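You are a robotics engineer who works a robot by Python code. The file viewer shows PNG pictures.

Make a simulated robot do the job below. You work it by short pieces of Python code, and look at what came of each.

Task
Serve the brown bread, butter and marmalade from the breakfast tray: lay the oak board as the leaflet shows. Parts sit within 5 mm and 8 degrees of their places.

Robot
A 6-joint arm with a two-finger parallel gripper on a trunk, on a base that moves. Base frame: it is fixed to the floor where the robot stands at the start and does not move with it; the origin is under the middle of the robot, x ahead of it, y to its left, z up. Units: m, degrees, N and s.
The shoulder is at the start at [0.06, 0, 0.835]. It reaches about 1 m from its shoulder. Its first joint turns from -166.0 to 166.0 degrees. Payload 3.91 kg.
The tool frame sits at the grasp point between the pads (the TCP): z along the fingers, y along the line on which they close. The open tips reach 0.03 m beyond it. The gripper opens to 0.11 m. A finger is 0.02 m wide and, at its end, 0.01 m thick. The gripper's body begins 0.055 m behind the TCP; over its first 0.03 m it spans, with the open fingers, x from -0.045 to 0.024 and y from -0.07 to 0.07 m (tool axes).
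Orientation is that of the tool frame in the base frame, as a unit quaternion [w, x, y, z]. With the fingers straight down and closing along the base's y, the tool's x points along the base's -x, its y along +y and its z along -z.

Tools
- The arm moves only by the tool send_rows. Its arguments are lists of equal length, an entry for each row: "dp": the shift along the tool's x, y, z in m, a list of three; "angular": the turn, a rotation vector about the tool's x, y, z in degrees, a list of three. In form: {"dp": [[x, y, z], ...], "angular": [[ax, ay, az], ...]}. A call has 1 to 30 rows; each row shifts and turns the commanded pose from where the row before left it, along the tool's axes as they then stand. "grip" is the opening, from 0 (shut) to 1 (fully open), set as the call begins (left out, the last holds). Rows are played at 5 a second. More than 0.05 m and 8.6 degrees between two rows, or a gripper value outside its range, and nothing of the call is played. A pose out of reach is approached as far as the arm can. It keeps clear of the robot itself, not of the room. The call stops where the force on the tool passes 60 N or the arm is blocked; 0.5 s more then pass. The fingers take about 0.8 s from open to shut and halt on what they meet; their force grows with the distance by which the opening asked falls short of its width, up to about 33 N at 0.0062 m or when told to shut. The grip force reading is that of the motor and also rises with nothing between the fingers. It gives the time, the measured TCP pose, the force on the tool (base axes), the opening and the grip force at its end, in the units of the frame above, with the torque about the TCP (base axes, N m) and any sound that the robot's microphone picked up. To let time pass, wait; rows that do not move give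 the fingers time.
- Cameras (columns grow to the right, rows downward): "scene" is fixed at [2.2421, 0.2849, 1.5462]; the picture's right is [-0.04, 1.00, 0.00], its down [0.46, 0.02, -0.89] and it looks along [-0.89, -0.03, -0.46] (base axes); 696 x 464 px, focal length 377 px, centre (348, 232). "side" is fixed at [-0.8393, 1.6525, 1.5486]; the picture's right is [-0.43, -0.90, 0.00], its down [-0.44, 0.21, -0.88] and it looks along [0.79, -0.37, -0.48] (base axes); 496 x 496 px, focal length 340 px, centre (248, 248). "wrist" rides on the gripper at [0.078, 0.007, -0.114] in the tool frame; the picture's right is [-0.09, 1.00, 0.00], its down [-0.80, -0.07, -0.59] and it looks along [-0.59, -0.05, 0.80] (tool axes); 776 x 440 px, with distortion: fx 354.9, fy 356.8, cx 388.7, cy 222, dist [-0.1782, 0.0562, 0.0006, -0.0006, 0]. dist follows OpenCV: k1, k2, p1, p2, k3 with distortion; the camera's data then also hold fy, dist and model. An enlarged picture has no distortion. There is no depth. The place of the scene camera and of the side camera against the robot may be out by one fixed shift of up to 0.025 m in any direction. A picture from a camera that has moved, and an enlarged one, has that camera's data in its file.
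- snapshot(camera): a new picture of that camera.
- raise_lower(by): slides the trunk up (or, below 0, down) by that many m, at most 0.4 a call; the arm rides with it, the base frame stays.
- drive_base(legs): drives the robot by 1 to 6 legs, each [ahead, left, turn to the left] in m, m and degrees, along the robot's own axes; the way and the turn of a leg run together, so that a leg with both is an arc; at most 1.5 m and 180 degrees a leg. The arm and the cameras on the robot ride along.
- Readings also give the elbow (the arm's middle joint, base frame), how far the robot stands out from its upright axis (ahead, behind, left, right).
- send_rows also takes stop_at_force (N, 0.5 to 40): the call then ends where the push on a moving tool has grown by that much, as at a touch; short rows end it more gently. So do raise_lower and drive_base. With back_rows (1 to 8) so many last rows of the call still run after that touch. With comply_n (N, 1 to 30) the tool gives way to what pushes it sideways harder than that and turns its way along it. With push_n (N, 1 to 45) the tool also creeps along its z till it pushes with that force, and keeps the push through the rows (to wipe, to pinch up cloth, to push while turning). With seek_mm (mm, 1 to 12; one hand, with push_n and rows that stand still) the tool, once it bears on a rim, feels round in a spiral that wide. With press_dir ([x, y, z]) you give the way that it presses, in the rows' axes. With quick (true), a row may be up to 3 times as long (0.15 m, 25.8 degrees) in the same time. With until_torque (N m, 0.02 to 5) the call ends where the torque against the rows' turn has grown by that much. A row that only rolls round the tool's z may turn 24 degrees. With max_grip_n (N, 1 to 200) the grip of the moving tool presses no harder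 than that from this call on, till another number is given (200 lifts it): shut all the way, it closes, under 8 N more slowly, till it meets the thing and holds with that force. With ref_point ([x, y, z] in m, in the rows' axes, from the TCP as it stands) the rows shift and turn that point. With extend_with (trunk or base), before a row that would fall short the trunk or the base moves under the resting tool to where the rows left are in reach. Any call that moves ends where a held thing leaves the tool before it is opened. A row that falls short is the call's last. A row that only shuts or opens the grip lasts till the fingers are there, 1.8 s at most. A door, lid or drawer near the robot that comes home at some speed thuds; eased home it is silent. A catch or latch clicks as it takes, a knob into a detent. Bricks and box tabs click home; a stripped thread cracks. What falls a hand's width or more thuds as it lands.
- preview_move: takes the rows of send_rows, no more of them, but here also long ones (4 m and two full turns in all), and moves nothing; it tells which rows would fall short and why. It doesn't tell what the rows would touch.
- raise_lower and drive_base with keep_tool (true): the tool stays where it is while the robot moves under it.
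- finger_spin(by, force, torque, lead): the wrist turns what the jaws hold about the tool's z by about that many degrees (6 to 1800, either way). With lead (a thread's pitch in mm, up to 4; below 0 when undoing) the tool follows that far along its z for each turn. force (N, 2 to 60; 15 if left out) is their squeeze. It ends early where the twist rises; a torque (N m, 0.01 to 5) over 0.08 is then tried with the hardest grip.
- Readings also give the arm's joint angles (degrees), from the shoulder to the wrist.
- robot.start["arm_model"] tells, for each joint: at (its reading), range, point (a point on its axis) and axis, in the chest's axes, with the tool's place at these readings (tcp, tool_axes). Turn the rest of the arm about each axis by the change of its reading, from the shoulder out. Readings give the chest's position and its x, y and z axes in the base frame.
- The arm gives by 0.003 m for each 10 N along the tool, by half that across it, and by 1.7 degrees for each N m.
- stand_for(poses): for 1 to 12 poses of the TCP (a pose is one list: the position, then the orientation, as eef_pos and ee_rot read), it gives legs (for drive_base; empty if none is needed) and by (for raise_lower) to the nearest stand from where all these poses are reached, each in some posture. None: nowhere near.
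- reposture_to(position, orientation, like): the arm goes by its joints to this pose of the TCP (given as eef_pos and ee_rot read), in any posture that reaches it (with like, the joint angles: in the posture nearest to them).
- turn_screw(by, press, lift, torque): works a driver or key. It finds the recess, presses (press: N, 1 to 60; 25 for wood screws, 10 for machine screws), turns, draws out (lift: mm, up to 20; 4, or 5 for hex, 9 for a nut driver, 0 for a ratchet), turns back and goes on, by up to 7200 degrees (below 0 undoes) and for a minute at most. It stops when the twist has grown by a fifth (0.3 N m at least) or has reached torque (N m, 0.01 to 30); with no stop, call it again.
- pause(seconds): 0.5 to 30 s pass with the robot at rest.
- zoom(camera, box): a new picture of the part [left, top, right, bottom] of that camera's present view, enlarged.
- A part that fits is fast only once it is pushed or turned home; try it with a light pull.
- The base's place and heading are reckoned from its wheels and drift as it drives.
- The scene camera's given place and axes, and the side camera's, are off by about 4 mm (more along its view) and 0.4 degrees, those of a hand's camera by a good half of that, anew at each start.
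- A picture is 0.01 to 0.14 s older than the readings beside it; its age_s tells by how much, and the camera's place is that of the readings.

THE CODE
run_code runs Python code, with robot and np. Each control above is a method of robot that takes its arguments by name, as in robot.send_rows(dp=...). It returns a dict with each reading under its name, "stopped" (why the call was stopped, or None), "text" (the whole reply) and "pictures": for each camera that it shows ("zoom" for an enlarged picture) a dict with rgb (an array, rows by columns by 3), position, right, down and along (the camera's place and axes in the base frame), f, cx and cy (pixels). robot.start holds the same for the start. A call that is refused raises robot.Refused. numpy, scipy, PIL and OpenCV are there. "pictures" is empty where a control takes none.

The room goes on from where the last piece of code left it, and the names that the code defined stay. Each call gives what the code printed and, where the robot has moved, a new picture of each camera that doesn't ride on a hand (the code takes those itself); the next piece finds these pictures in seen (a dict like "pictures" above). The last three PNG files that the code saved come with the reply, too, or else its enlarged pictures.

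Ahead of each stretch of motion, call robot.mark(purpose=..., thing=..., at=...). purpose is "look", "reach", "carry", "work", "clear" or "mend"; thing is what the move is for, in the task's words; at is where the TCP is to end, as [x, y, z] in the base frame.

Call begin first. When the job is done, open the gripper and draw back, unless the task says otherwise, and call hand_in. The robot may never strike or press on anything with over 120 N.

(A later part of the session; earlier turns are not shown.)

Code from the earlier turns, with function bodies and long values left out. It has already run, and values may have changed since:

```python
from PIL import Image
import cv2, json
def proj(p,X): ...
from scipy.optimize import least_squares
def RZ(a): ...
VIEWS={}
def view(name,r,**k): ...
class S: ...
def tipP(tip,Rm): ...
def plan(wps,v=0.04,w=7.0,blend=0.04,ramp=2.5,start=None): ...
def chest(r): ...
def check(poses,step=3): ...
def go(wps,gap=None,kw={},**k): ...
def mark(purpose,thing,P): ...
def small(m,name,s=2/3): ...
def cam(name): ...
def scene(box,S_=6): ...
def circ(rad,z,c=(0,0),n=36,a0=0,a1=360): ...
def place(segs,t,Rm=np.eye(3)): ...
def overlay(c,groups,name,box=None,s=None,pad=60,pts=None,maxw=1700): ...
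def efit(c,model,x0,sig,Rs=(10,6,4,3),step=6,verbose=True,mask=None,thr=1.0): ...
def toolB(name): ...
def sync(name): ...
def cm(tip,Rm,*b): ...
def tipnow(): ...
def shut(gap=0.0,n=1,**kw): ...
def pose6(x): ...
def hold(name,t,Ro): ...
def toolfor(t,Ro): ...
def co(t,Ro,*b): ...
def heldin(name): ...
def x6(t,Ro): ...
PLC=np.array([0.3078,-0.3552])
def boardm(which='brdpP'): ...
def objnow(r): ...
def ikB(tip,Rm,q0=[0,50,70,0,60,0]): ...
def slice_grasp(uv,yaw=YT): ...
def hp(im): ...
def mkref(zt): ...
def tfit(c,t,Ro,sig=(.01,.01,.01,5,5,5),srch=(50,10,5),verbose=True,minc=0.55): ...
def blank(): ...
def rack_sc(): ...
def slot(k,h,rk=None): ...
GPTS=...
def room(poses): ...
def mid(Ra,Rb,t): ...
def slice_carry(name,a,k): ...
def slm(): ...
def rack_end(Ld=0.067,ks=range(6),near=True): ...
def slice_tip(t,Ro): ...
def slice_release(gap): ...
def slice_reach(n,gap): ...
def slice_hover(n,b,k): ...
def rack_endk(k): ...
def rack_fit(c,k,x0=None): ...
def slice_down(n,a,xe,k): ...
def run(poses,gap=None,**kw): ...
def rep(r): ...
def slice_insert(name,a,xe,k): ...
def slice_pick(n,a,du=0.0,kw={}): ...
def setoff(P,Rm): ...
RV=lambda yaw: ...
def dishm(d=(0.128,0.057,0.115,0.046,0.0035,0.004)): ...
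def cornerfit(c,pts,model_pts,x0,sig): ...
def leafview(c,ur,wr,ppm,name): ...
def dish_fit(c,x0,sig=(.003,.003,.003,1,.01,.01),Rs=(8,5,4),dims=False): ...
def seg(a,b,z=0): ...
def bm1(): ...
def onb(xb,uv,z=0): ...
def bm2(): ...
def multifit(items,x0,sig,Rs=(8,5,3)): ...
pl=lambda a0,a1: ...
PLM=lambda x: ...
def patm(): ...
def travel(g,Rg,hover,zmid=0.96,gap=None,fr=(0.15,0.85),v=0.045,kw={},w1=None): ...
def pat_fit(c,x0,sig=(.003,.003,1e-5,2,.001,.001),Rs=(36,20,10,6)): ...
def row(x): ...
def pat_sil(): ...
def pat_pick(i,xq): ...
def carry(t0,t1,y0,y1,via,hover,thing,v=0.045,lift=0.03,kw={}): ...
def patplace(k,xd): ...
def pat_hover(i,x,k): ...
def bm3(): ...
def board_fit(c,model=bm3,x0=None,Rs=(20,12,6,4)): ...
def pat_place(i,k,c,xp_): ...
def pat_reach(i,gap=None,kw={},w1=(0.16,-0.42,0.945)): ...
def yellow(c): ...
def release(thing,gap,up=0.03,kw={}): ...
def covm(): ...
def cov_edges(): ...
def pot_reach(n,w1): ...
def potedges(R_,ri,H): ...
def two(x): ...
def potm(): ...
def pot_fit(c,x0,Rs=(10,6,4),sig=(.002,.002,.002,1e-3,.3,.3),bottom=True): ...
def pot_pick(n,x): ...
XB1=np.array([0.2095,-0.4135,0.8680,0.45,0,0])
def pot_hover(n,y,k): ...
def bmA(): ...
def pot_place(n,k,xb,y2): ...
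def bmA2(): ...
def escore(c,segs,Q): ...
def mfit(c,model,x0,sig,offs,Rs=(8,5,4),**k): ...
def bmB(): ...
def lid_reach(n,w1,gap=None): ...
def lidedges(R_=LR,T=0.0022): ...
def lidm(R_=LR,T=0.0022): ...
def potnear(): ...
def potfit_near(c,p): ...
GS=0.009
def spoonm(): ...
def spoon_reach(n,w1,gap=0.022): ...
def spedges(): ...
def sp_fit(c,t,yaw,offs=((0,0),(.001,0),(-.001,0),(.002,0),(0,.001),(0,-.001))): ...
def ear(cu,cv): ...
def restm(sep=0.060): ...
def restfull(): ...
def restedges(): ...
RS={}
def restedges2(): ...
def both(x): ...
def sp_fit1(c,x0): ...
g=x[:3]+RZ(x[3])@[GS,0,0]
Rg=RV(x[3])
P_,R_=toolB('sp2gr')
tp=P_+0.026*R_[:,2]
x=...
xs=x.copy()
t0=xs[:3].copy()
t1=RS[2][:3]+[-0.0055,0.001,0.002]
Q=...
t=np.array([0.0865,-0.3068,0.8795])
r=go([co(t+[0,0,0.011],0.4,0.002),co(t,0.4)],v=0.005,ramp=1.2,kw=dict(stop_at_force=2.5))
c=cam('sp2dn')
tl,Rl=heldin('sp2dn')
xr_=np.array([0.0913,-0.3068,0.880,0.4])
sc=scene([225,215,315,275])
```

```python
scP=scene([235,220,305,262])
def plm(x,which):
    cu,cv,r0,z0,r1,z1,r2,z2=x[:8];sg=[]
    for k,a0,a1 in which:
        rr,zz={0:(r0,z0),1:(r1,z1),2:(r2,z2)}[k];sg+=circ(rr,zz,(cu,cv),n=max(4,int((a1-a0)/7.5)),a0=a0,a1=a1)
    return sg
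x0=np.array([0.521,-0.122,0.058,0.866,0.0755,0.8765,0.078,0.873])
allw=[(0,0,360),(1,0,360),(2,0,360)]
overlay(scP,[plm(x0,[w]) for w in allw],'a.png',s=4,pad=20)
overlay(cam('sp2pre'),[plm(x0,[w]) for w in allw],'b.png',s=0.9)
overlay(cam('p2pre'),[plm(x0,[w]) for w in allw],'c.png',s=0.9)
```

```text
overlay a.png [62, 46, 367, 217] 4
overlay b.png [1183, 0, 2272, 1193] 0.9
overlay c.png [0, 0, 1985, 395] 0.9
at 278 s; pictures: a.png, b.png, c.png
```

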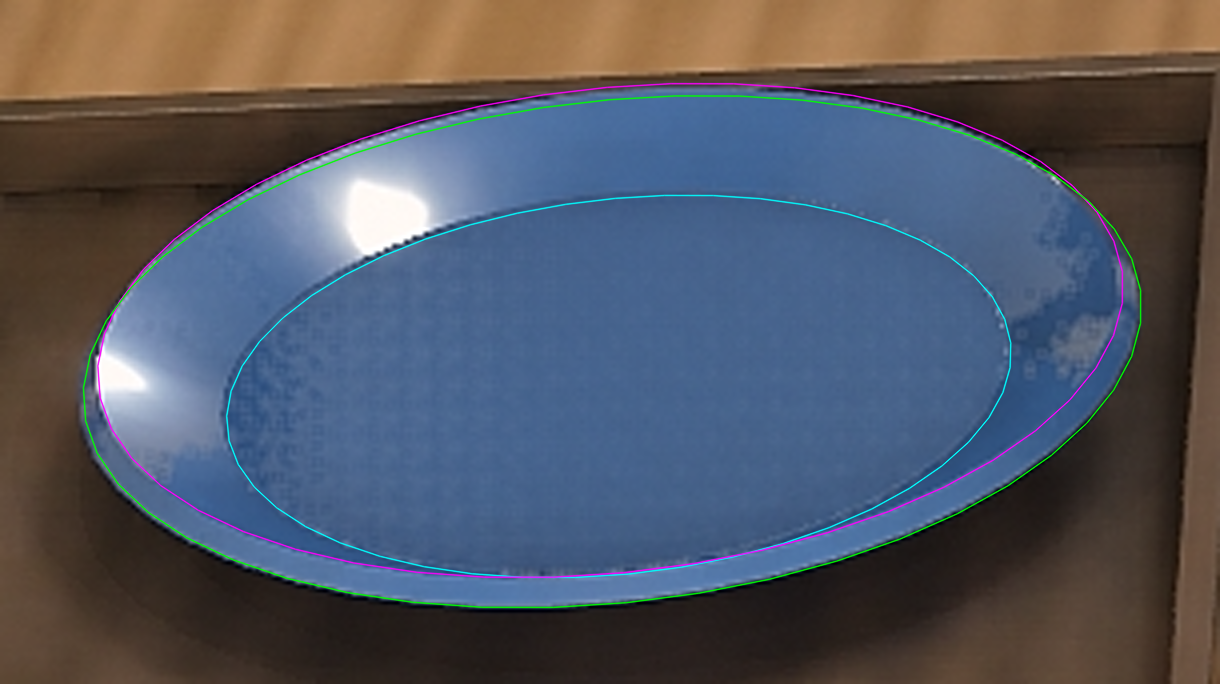

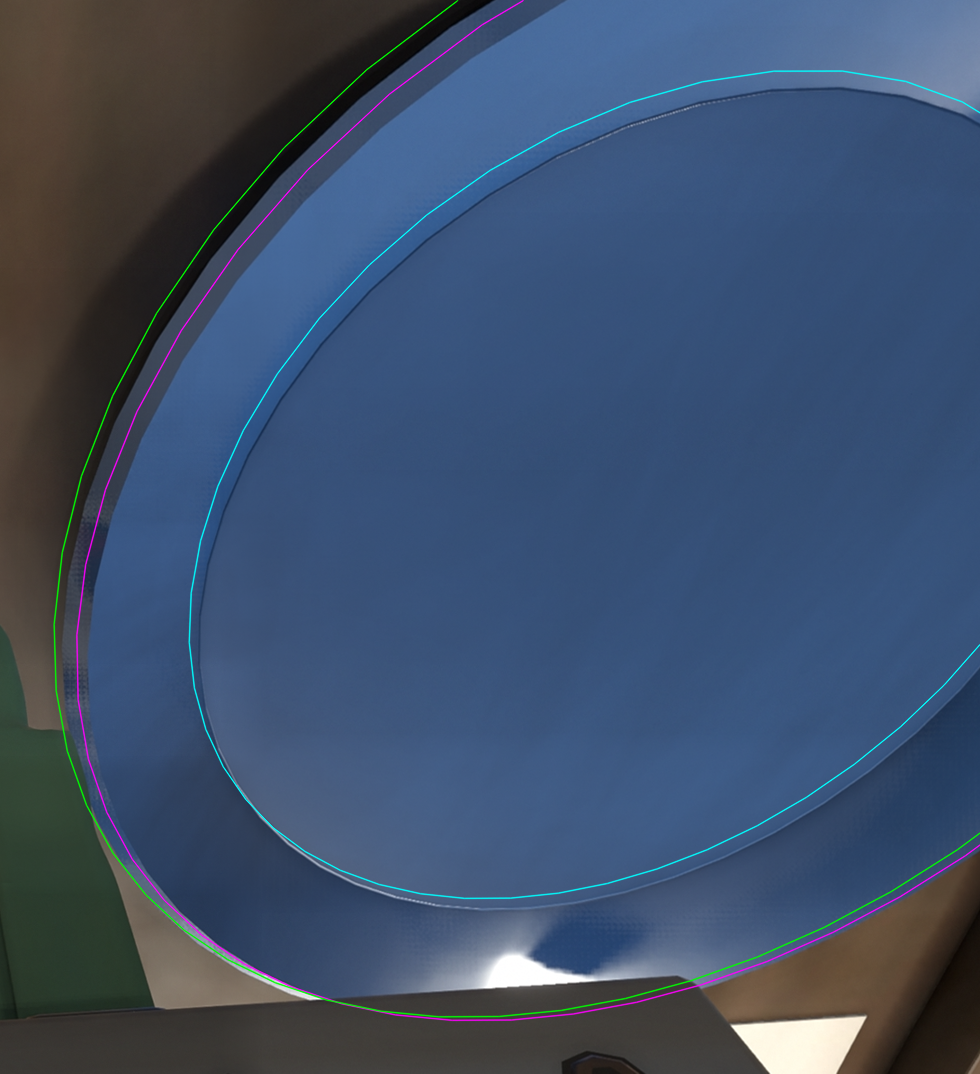

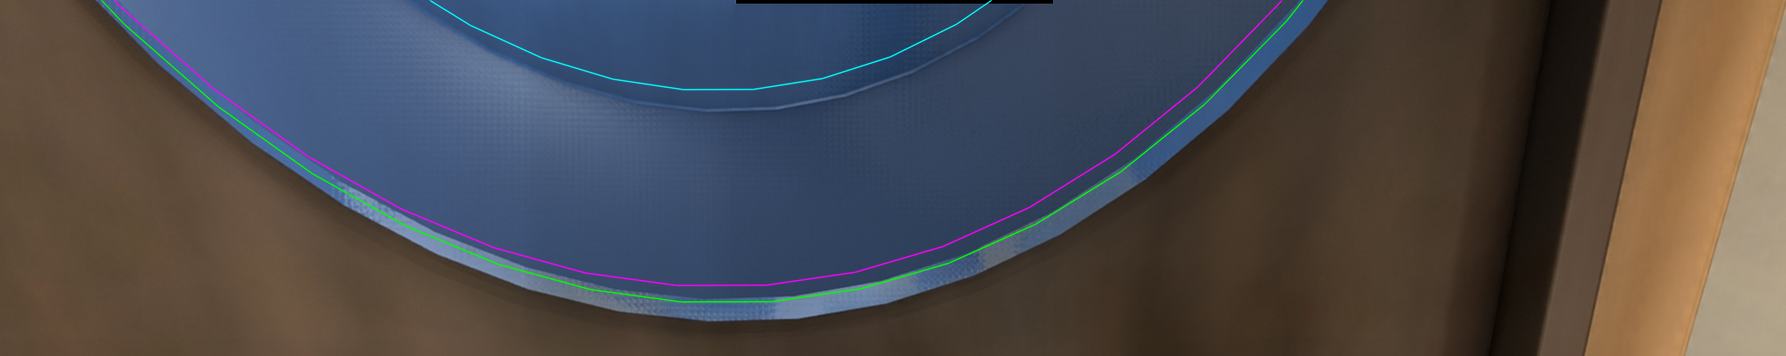

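```python
am=robot.start['arm_model']
for k,v in am.items(): print(k,v)
def RP(az,al,up=True):
    a=np.radians(az);s,c_=np.sin(np.radians(al)),np.cos(np.radians(al));d=np.array([np.cos(a),np.sin(a),0])
    z=-c_*d+[0,0,-s];y=-s*d+[0,0,c_]
    if not up: y=-y
    return np.stack([np.cross(y,z),y,z],1)
PC0=np.array([0.5228,-0.1212]);PC1=onb(XB1,PLC,0)[:2];print(PC1)
cch,Rch=chest(S.r)
for nm,pc,azs in(('pick',PC0,(30,15,0,-20,-45,-90)),('place',PC1,(90,60,45,30,15,0))):
  for az in azs:
    for up in(True,False):
        a=np.radians(az);tip=np.r_[pc+0.068*np.array([np.cos(a),np.sin(a)]),0.872]
        out=[]
        for q0 in([-40,50,70,-60,80,0],[-40,50,70,60,80,0],[-40,50,70,60,80,90],[-40,50,70,-60,80,-90],[-40,50,70,-60,80,90],[-40,50,70,60,80,-90]):
            out.append(ikB(tip,RP(az,34,up),q0))
        out.sort(key=lambda o:o[1]);print(nm,az,up,out[0])
print(GPTS.round(3))
```

```text
at [-31.74, 20.94, 0.0, 45.85, 0.0, 113.21, 31.73]
range [[-164.0, 164.0], [-84.0, 118.0], [0.0, 0.0], [2.0, 152.0], [-164.0, 164.0], [-115.0, 115.0], [-172.0, 172.0]]
point [[0.0595, -0.0004, -0.1798], [0.0594, -0.0005, 0.0002], [0.0985, 0.0237, 0.1207], [0.1501, 0.0555, 0.4197], [0.2569, 0.1216, 0.4193], [0.4824, 0.1845, 0.516], [0.4825, 0.1846, 0.446]]
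axis [[0.0007, 0.0006, -1.0], [-0.5261, 0.8504, 0.0002], [0.0, 0.0, 0.0], [-0.5261, 0.8504, 0.0002], [0.7813, 0.4833, 0.3949], [-0.5261, 0.8504, 0.0002], [0.0008, 0.0007, -1.0]]
slides [False, False, False, False, False, False, False]
tcp [0.4826, 0.1846, 0.311]
tool_axes [[-1.0, -0.0002, -0.0008], [-0.0002, 1.0, 0.0007], [0.0008, 0.0007, -1.0]]
[ 0.3087 -0.353 ]
pick 30 True (array([ -74.,   64.,   92.,  -41.,   74., -109.]), np.float64(0.0))
pick 30 False (array([-74.,  64.,  92., -41.,  74.,  71.]), np.float64(0.0))
pick 15 True (array([ -69.,   67.,   80.,  -32.,   83., -110.]), np.float64(0.0))
pick 15 False (array([-69.,  67.,  80., -32.,  83.,  70.]), np.float64(0.0))
pick 0 True (array([ -64.,   70.,   70.,  -24.,   93., -108.]), np.float64(0.0))
pick 0 False (array([-64.,  70.,  70., -24.,  93.,  72.]), np.float64(0.0))
pick -20 True (array([ -56.,   74.,   58.,  -14.,  103., -103.]), np.float64(0.0))
pick -20 False (array([-56.,  74.,  58., -14., 103.,  77.]), np.float64(0.0))
pick -45 True (array([-47.,  76.,  48.,  -1., 111., -91.]), np.float64(0.0))
pick -45 False (array([-47.,  76.,  48.,  -1., 111.,  89.]), np.float64(0.0))
pick -90 True (array([-29.,  73.,  52.,  22., 107., -68.]), np.float64(0.0))
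pick -90 False (array([-29.,  73.,  52.,  22., 107., 112.]), np.float64(0.0))
place 90 True (array([-18.,  58., 116.,  16., -50.,  88.]), np.float64(0.0))
place 90 False (array([-18.,  58., 116.,  16., -50., -92.]), np.float64(0.0))
place 60 True (array([ -20.,   59.,  115., -130.,   52.,  -95.]), np.float64(0.0))
place 60 False (array([ -20.,   59.,  115., -130.,   52.,   85.]), np.float64(0.0))
place 45 True (array([ -29.,   61.,  107., -100.,   53., -105.]), np.float64(0.0))
place 45 False (array([ -29.,   61.,  107., -100.,   53.,   75.]), np.float64(0.0))
place 30 True (array([ -34.,   64.,   94.,  -75.,   59., -116.]), np.float64(0.0))
place 30 False (array([-34.,  64.,  94., -75.,  59.,  64.]), np.float64(0.0))
place 15 True (array([ -35.,   68.,   80.,  -58.,   70., -123.]), np.float64(0.0))
place 15 False (array([-35.,  68.,  80., -58.,  70.,  57.]), np.float64(0.0))
place 0 True (array([ -33.,   73.,   64.,  -46.,   83., -127.]), np.float64(0.0))
place 0 False (array([-33.,  73.,  64., -46.,  83.,  53.]), np.float64(0.0))
[[-0.045 -0.07  -0.055]
 [-0.045 -0.07  -0.115]
 [-0.045  0.07  -0.055]
 [-0.045  0.07  -0.115]
 [ 0.024 -0.07  -0.055]
 [ 0.024 -0.07  -0.115]
 [ 0.024  0.07  -0.055]
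 [ 0.024  0.07  -0.115]
 [ 0.065 -0.01  -0.105]
 [ 0.065 -0.01  -0.15 ]
 [ 0.065  0.025 -0.105]
 [ 0.065  0.025 -0.15 ]
 [ 0.11  -0.01  -0.105]
 [ 0.11  -0.01  -0.15 ]
 [ 0.11   0.025 -0.105]
 [ 0.11   0.025 -0.15 ]
 [-0.06  -0.06  -0.16 ]
 [-0.06  -0.06  -0.25 ]
 [-0.06   0.06  -0.16 ]
 [-0.06   0.06  -0.25 ]
 [ 0.06  -0.06  -0.16 ]
 [ 0.06  -0.06  -0.25 ]
 [ 0.06   0.06  -0.16 ]
 [ 0.06   0.06  -0.25 ]]
at 278 s; pictures: none, as the robot has not moved
```

```python
sc=scene([200,205,245,232])
xr,Q=efit(sc,lambda x:circ(x[3],x[2],x[:2],48),[0.3078,-0.3552,0.868,0.0493],[.002,.002,.00001,.001],Rs=(5,3),step=3)
overlay(sc,[circ(xr[3],0.868,xr[:2],48),circ(xr[3],0.863,xr[:2],48,a0=120,a1=240)],'a.png',s=7,pad=14)
sc2=scene([225,180,250,200])
Image.fromarray(sc2['rgb']).resize((1250,1000),Image.BICUBIC).save('b.png')
tip,Rn=tipnow();print(tip)
P_,R_=toolB('sp2dn')
def fingm(gap):
    sg=[]
    for s in(-1,1):
        for x_ in(-0.01,0.01):
            pts=[(gap/2,-0.03),(gap/2,0.0313),(gap/2+0.0105,0.0313),(gap/2+0.0105,0.005),(gap/2+0.015,0.005),(gap/2+0.015,-0.03)]
            pts=[np.array([x_,s*a,b]) for a,b in pts];sg+=[(pts[i],pts[i+1]) for i in range(5)]
    return sg
overlay(cam('sp2dn'),[place(fingm(0.0094),P_,R_)],'c.png',s=1.8)
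```

```text
fit [ 0.3086 -0.3546  0.868   0.0492] n 95 med 0.29
overlay a.png [26, 38, 206, 130] 7
[ 0.0943 -0.3052  0.8726]
overlay c.png [673, 619, 1307, 1249] 1.8
at 278 s; pictures: a.png, b.png, c.png
```

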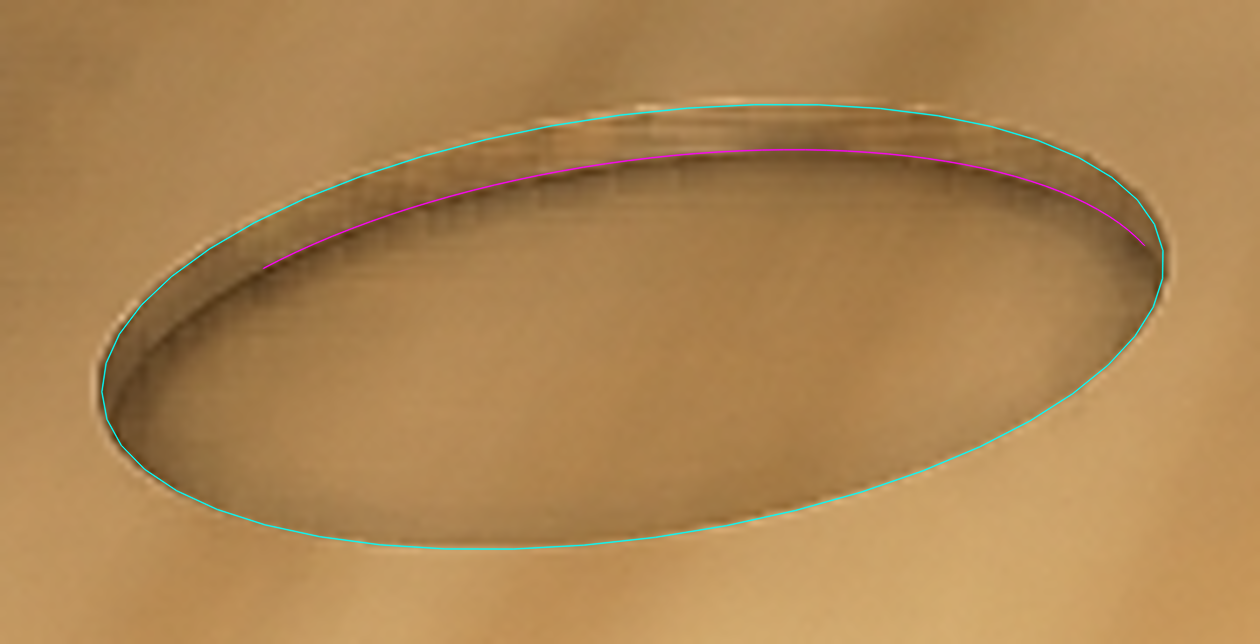

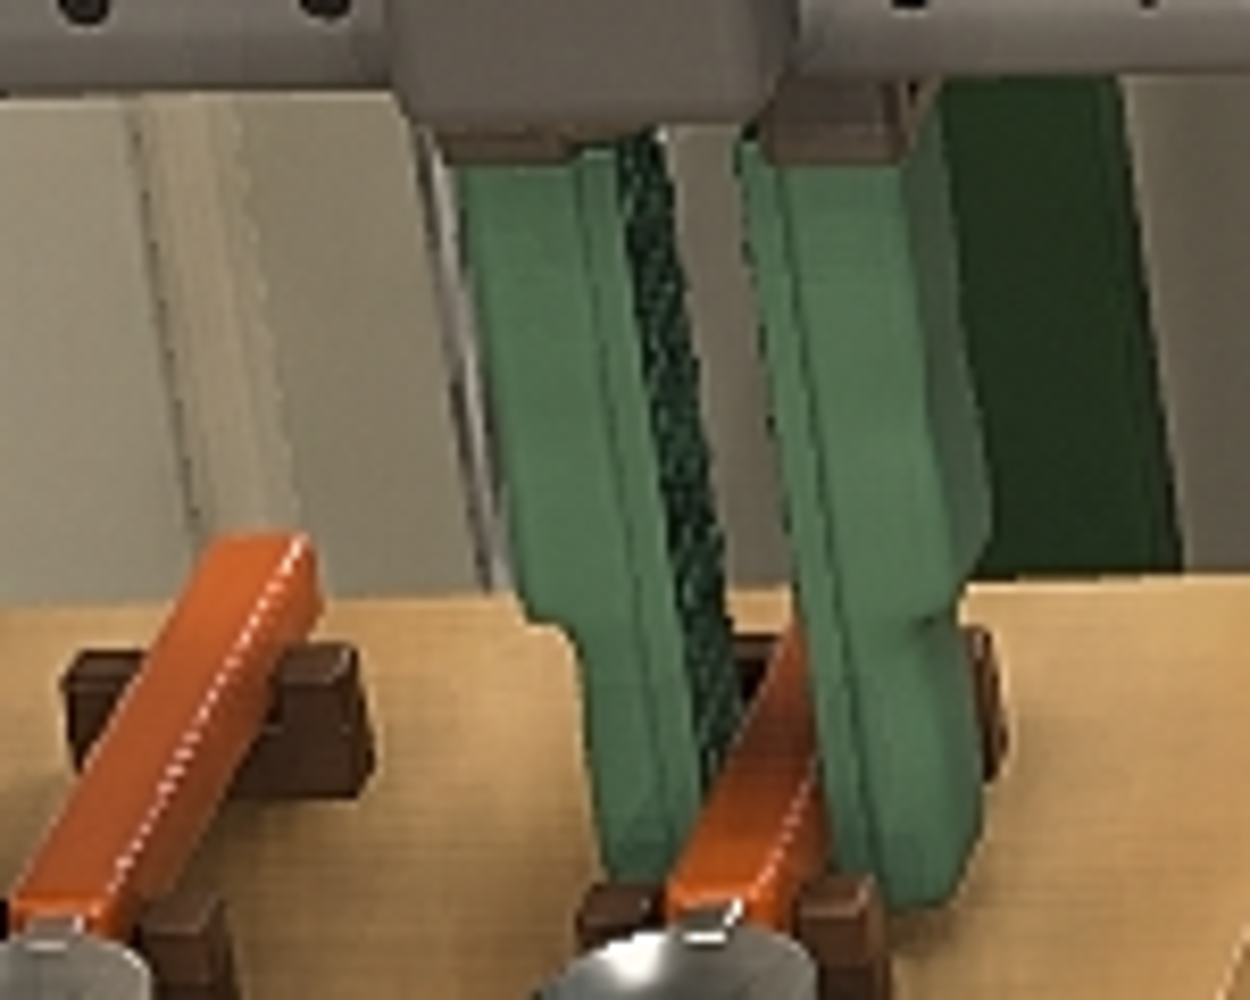

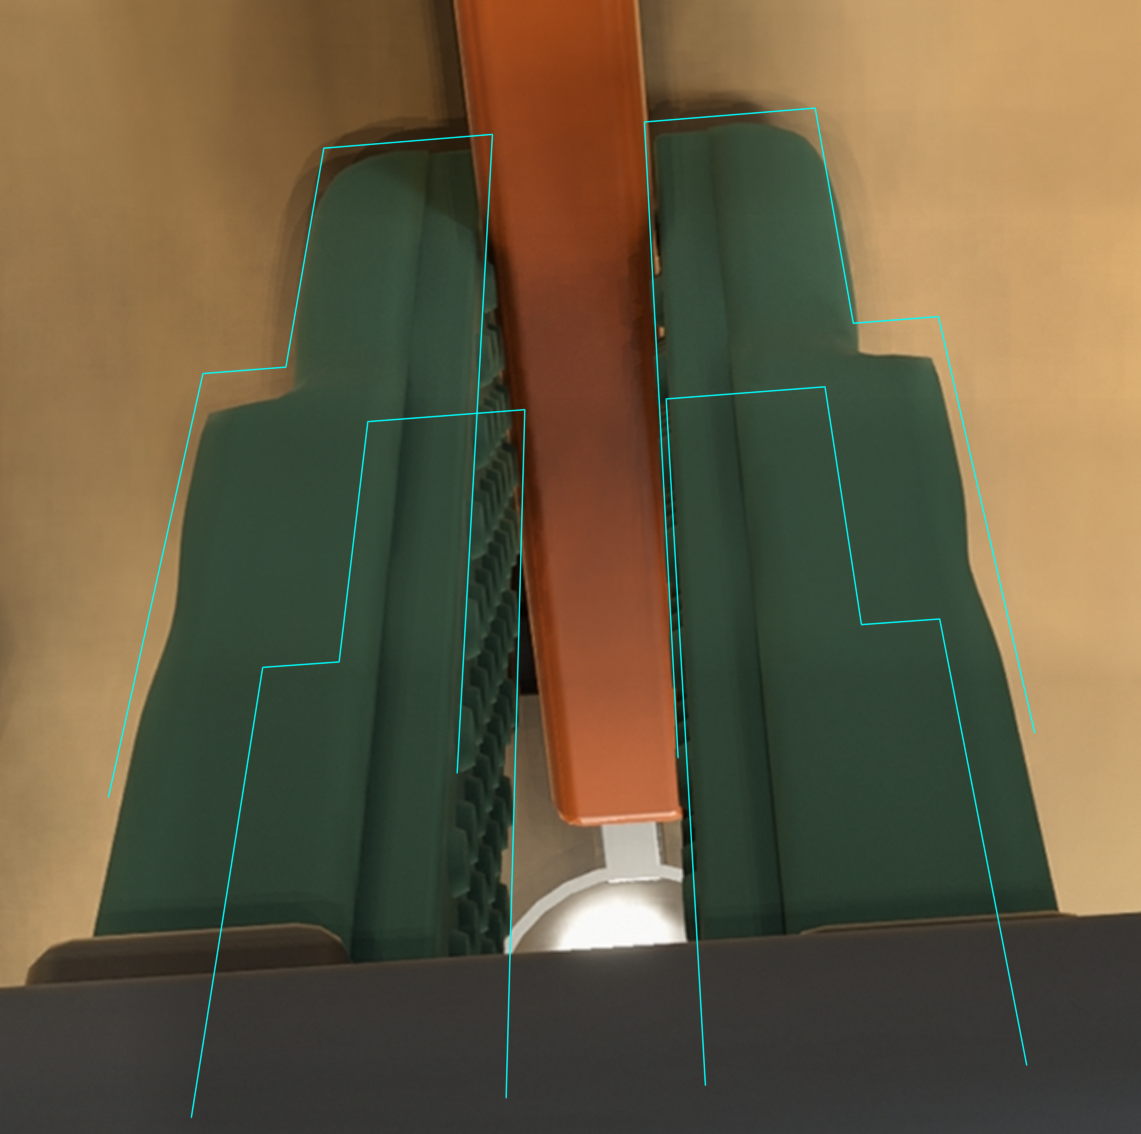

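```python
AZ,AL=10,33
def rimtip(pc,zf,az=AZ,back=0.0,al=AL):
    a=np.radians(az);Rm=RP(az,al)
    return np.r_[pc+0.0693*np.array([np.cos(a),np.sin(a)]),zf+0.0143]-back*Rm[:,2],Rm
sync('sp2dn')
gP,RgP=rimtip(PC0,0.856);pre,_=rimtip(PC0,0.856,back=0.022);pre=pre+[0,0,0.002]
tip,Rn=tipnow();st=cm(tip+[0,0,0.028],Rn)
wp=[cm(np.array([0.15,-0.29,0.945]),mid(Rn,RgP,0.08),0.04),cm(np.array([0.57,-0.125,0.955]),mid(Rn,RgP,0.93),0.05),cm(pre+[0.008,0,0.02],RgP,0.012),cm(pre,RgP)]
ps=plan(wp,v=0.045,w=8,start=st);e=check(ps,2);room(ps);print(gP,pre)
print(np.array([p+0.03*Rm[:,2] for p,Rm in ps]).round(3))
assert e<1
r=release('spoon',0.022,up=0.028,kw=dict(max_grip_n=14))
view('sp2out',r,xr=(-0.7,0.9),yr=(-0.68,0.2))
mark('reach','blue plate',tipP(gP,RgP))
r=run(plan(wp,v=0.045,w=8),gap=0.011)
view('plpre',r,xr=(-0.7,0.9),yr=(-0.68,0.2));c=cam('plpre')
xp0=np.array([*PC0,0.058,0.866,0.0755,0.8765,0.078,0.873])
overlay(c,[plm(xp0,[w]) for w in allw],'a.png',s=0.8,box=[0,0,c['rgb'].shape[1],c['rgb'].shape[0]])
small(VIEWS['sp2out'],'b.png',0.5)
print(toolB('plpre'))
```

```text
rows 18 min [ -69.   44.   73.  -28.   51. -111.] max [ 10.  68.  93.  -1.  91. -94.] end [ -69.   68.   73.  -28.   90. -111.] err 0.0
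hand lowest [0.992 1.017 1.006 0.991 0.976 0.963 0.953 0.934 0.88 ] leaflet gap 0.237
[ 0.591  -0.1092  0.8703] [ 0.6092 -0.106   0.8843]
[[ 0.1   -0.304  0.907]
 [ 0.12  -0.298  0.922]
 [ 0.157 -0.286  0.941]
 [ 0.193 -0.271  0.945]
 [ 0.227 -0.257  0.945]
 [ 0.261 -0.242  0.946]
 [ 0.296 -0.228  0.947]
 [ 0.33  -0.214  0.947]
 [ 0.365 -0.2    0.948]
 [ 0.4   -0.187  0.949]
 [ 0.434 -0.173  0.95 ]
 [ 0.469 -0.161  0.952]
 [ 0.505 -0.148  0.953]
 [ 0.54  -0.135  0.953]
 [ 0.577 -0.122  0.943]
 [ 0.607 -0.11   0.915]
 [ 0.613 -0.106  0.892]
 [ 0.609 -0.106  0.884]]
t 279.8 | tip [  93.7 -305.   900.5] m-c [ 0.3  1.  -1.6] [0.11 0.42 0.11] F [-1.  -0.2  0.3] T [-0.   -0.02  0.  ] gap 0.0223 gf 0.1
t 284.4 | tip [ 608.9 -104.2  882.3] m-c [-0.3  1.7 -1.9] [0.28 0.27 0.12] F [ 0.5 -0.3 -0.6] T [ 0.02 -0.01 -0.01] gap 0.0113 gf 0.1
overlay a.png [0, 0, 2272, 1249] 0.8
(array([ 0.6316, -0.0993,  0.8977]), array([[ 0.1717, -0.5366, -0.8262],
       [-0.9851, -0.0963, -0.1422],
       [-0.0033,  0.8383, -0.5452]]))
at 284 s; pictures: scene, side, a.png, b.png
```

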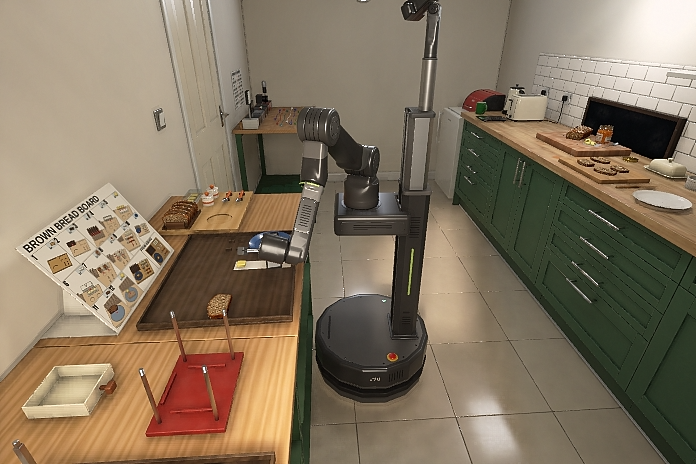

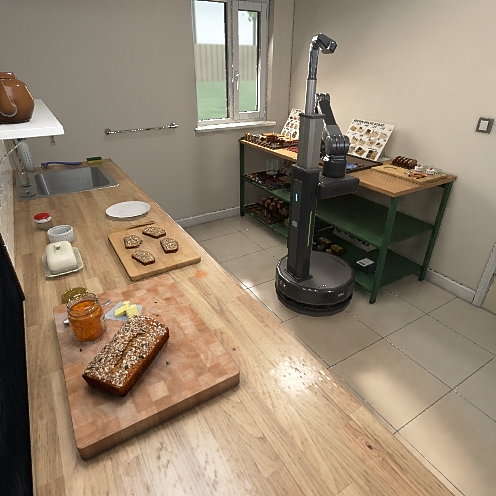

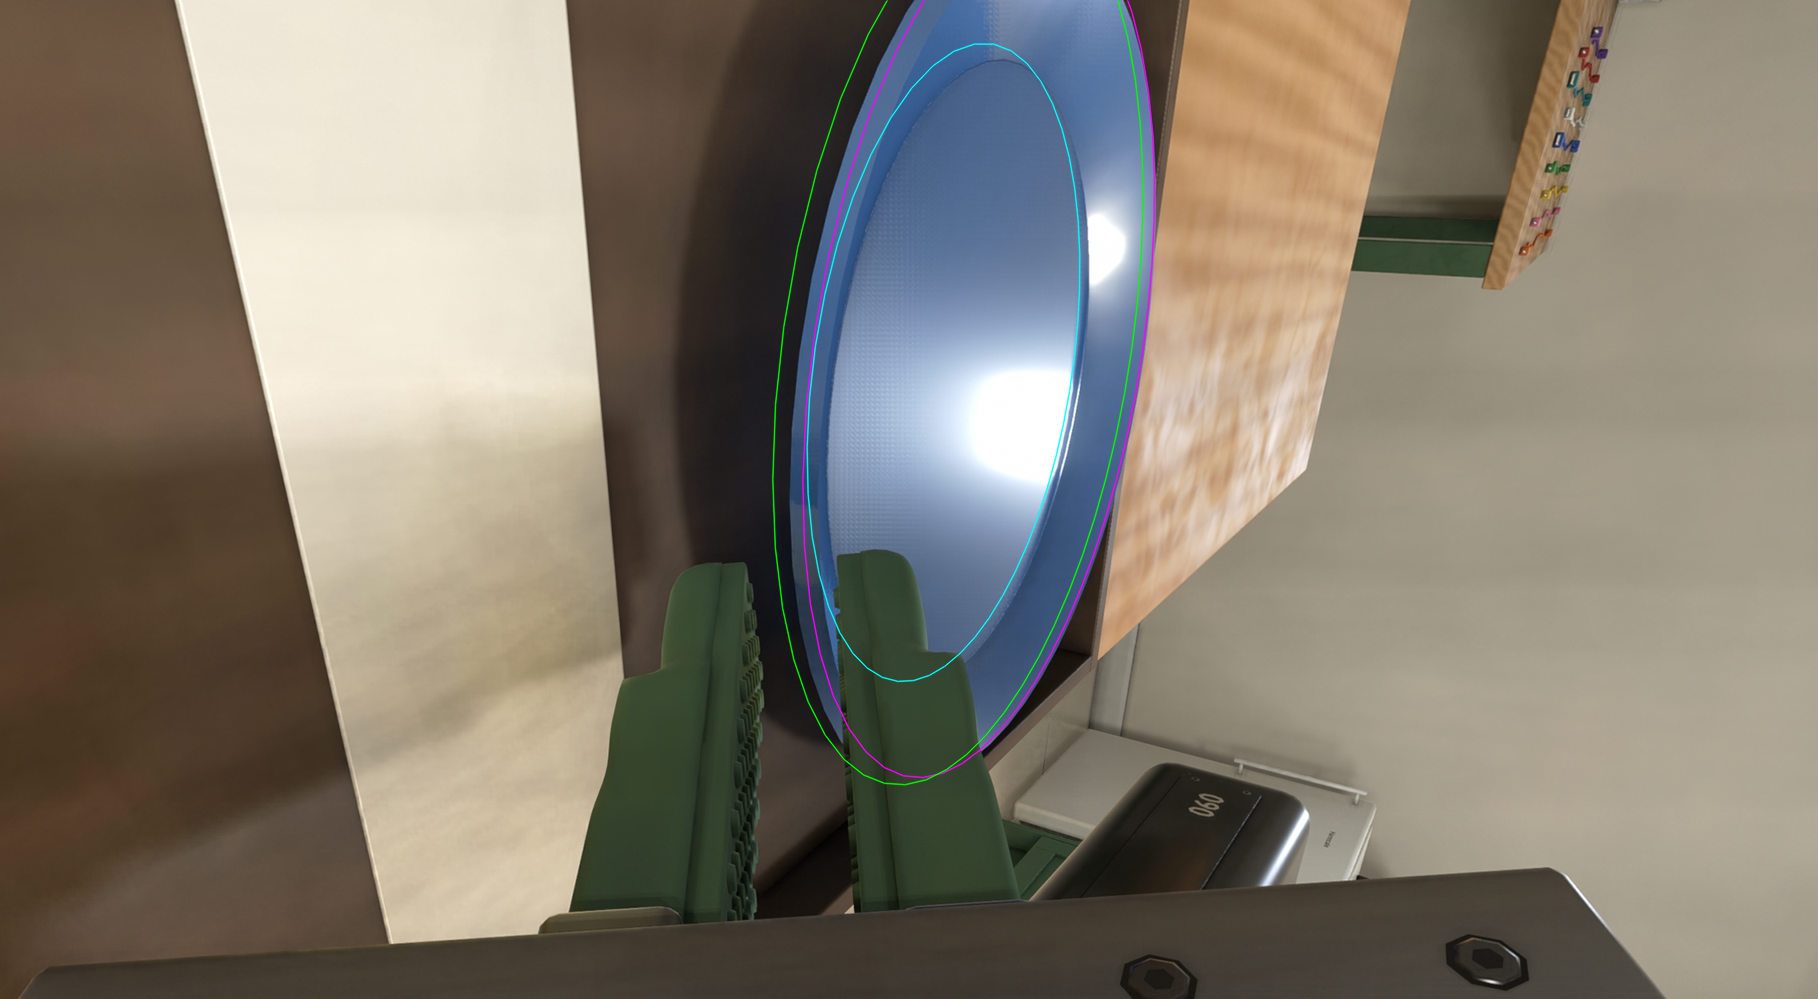

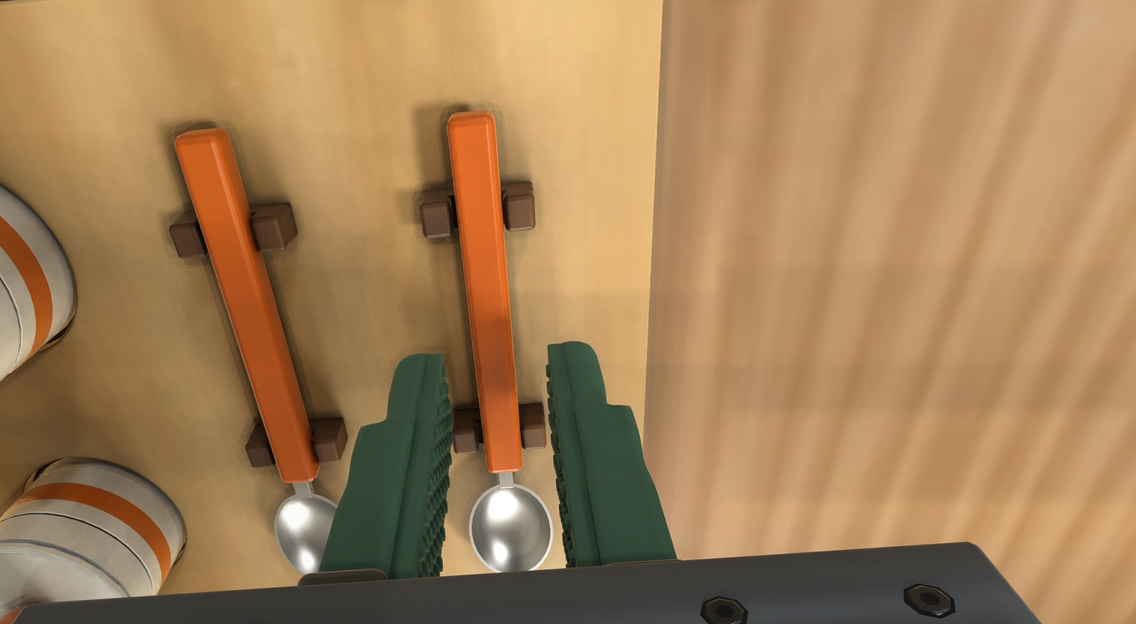

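```python
H_,W_=c['rgb'].shape[:2]
def handmask(c):
    m=np.zeros(c['rgb'].shape[:2],np.uint8)
    cv2.fillPoly(m,[np.array([[0,1195],[1945,1070],[2100,1249],[0,1249]])],1)
    return m>0
def platem(sh=(0.058,0.010,0.0755,0.0205,0.078,0.017),az=AZ,full=False):
    r0,z0,r1,z1,r2,z2=sh
    if full: return circ(r0,z0,n=48)+circ(r1,z1,n=48)+circ(r2,z2,n=48)
    return circ(r0,z0,n=48)+circ(r1,z1,n=48)+circ(r2,z2,n=16,a0=az-90,a1=az+30)
def cfit(obs,x0,sig):
    # obs: (cam, ring index, pixel)
    x0=np.array(x0);sig=np.array(sig);A=np.radians(np.arange(0,360,0.25))
    def f(y):
        x=x0+y*sig;out=[]
        for k,uv in obs:
            rr,zz=[(0.058,0.010),(0.0755,0.0205),(0.078,0.017)][k]
            q=proj(c,np.stack([x[0]+rr*np.cos(A),x[1]+rr*np.sin(A),np.full(len(A),x[2]+zz)],1));d=np.linalg.norm(q-uv,axis=1);i=d.argmin();t=q[(i+1)%len(A)]-q[i-1];n=np.array([-t[1],t[0]])/np.linalg.norm(t);out.append((q[i]-uv)@n/2)
        return np.r_[out,y]
    s=least_squares(f,np.zeros(3));print((s.fun*2).round(1));return x0+s.x*sig
obs=[(0,(1001,59)),(0,(828,470)),(0,(1088,270)),(0,(1060,460)),(0,(880,170)),(2,(790,480)),(2,(840,150)),(1,(1155,220)),(1,(1090,570))]
xq=cfit([(k,np.array(p)/0.8) for k,p in obs],[*PC0,0.856],[.005,.005,.005]);print(xq)
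x,Q=efit(c,lambda x:place(platem(),*pose6(x)),[*xq,0,0,0],[.002,.002,.002,1e-4,1e-4,1e-4],Rs=(6,4,3),mask=handmask(c))
overlay(c,[place(platem(full=True),*pose6(x)),place(fingm(0.0113),*toolB('plpre'))],'a.png',s=1.3,box=[750,0,1550,1100],pts=Q)
xpl=x
```

```text
[ 3.1  7.2 -4.9 -0.7 -2.3 -1.1 -4.8  2.   0.6 -2.8  0.5 -0.6]
[ 0.5159 -0.1198  0.8546]
fit [ 0.5169 -0.1187  0.8549  0.     -0.     -0.    ] n 534 med 0.47
overlay a.png [750, 0, 1550, 1100] 1.3
at 284 s; pictures: a.png
```

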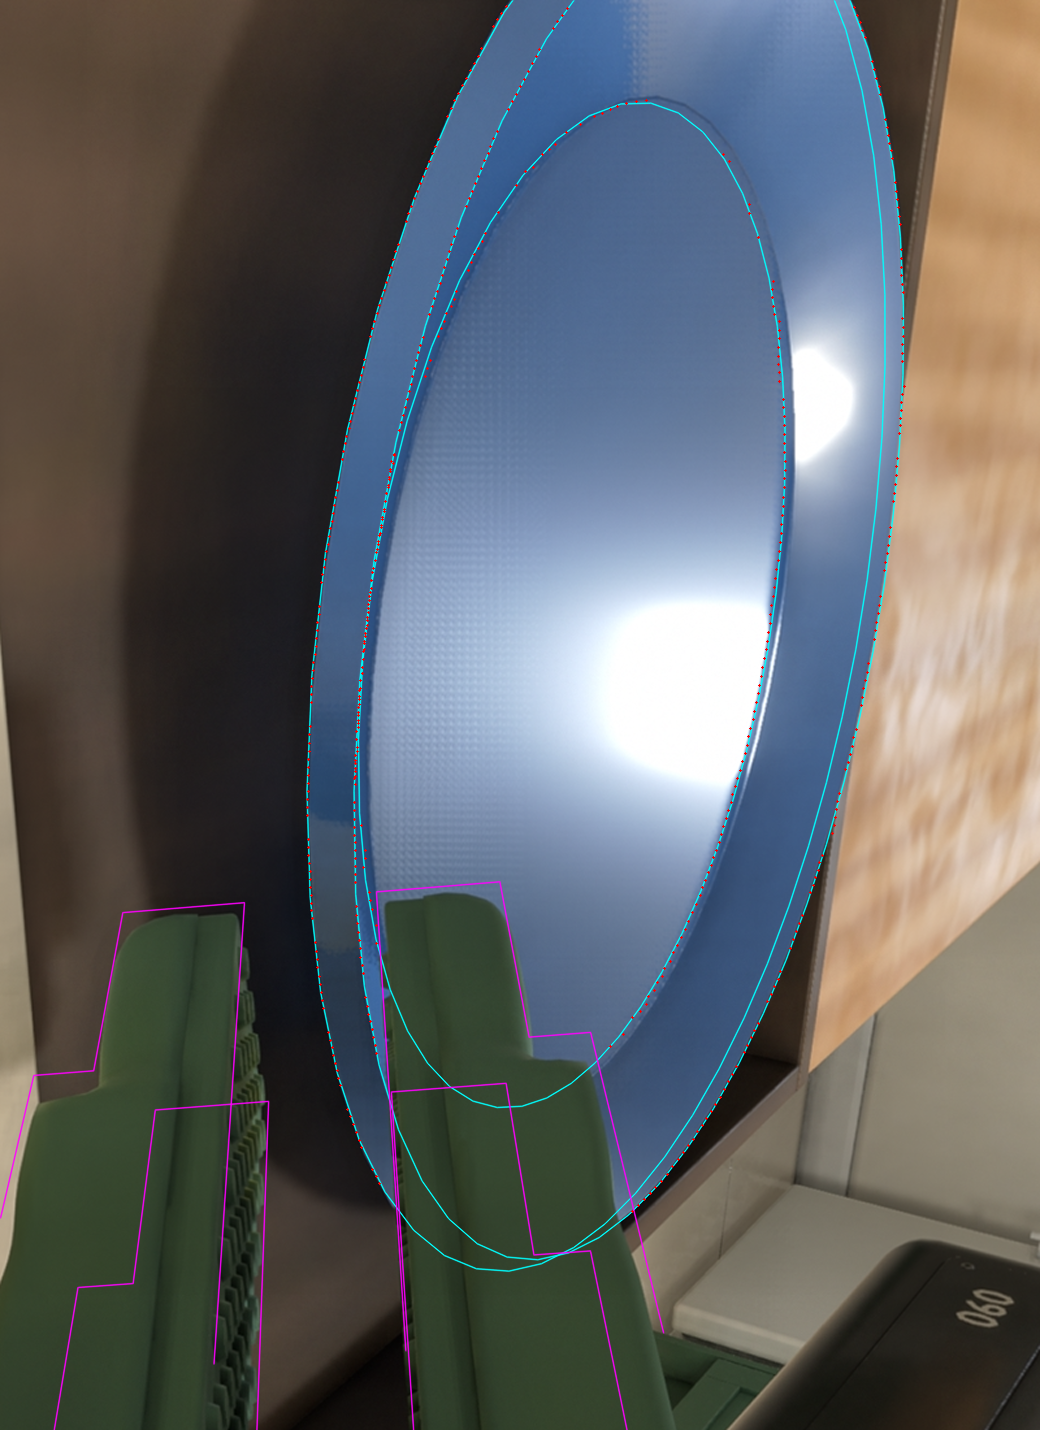

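```python
def ringfit(items,sh0,pc,iters=(10,6,4,3),sigv=0.002):
    # items: name, cam, arcs, initial offset
    n=len(items);x0=np.r_[sh0,pc,np.zeros(3*n)];sig=np.r_[[.002]*6,.003,.003,[sigv]*(3*n)]
    x=x0.copy()
    for i,it in enumerate(items): x[8+3*i:11+3*i]=it[3]
    def mdl(x,i):
        t=np.r_[x[6:8],0.856]+x[8+3*i:11+3*i];sg=[]
        for k,a0,a1 in items[i][2]: sg+=circ(x[2*k],x[2*k+1],n=max(4,int((a1-a0)/5)),a0=a0,a1=a1)
        return place(sg,t)
    for R_ in iters:
        data=[efit(it[1],lambda y,i=i:mdl(x,i),[0.0],[1e-6],Rs=(R_ if it[0]!='scene' else 3,),verbose=False,step=6,mask=(handmask(it[1]) if it[0]!='scene' and it[1]['rgb'].shape[:2]==(1249,2272) else None))[1] for i,it in enumerate(items)]
        def f(y):
            xx=x0+y*sig;out=[y]
            for i,(it,Q) in enumerate(zip(items,data)):
                sg=np.array(mdl(xx,i));A=proj(it[1],sg[:,0]);B=proj(it[1],sg[:,1]);j=idx[i];d=B[j]-A[j];nn=np.stack([-d[:,1],d[:,0]],1)/np.linalg.norm(d,axis=1)[:,None]
                out.append(((Q-A[j])*nn).sum(1)*0.5)
            return np.concatenate(out)
        idx=[]
        for i,(it,Q) in enumerate(zip(items,data)):
            sg=np.array(mdl(x,i));A=proj(it[1],sg[:,0]);B=proj(it[1],sg[:,1]);d=B-A
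            tt=np.clip(((Q[:,None]-A)*d).sum(-1)/(d*d).sum(-1),0,1);idx.append(np.linalg.norm(Q[:,None]-A-tt[...,None]*d,axis=-1).argmin(1))
        s=least_squares(f,(x-x0)/sig,loss='cauchy');x=x0+s.x*sig
    print('shape',x[:6].round(4),'centre',x[6:8].round(4))
    for i,it in enumerate(items): print(it[0],(x[8+3*i:11+3*i]*1000).round(1),len(data[i]))
    return x,mdl,data
items=[('plpre',c,[(0,90,330),(1,-110,360-120),(2,-80,40)],[-0.0059,0.0025,-0.0011]),
('sp2pre',cam('sp2pre'),[(0,-190,60),(1,-170,-70),(1,10,50),(2,-170,-60)],[0,0,0]),
('sp2gr',cam('sp2gr'),[(0,-170,-20),(1,-160,-70),(2,-160,-60)],[0,0,0]),
('scene',scP,[(0,60,300),(1,0,360),(2,-70,70)],[-0.0015,-0.001,0])]
xx,mdl,data=ringfit(items,(0.058,0.0108,0.0755,0.0205,0.078,0.017),PC0)
overlay(c,[mdl(xx,0)],'a.png',s=1.1,box=[850,0,1550,1100],pts=data[0])
overlay(items[1][1],[mdl(xx,1)],'b.png',s=0.9,pts=data[1])
overlay(scP,[mdl(xx,3)],'c.png',s=4,pad=20,pts=data[3])
```

```text
shape [0.058  0.0111 0.0751 0.0201 0.0781 0.017 ] centre [ 0.5226 -0.1208]
plpre [-4.9  1.8 -0.4] 523
sp2pre [-0.   0.1  0. ] 583
sp2gr [ 0.7  0.  -0.7] 528
scene [ 0.  -1.5  1. ] 152
overlay a.png [850, 0, 1550, 1100] 1.1
overlay b.png [1192, 0, 2272, 1186] 0.9
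overlay c.png [63, 47, 361, 218] 4
at 284 s; pictures: a.png, b.png, c.png
```

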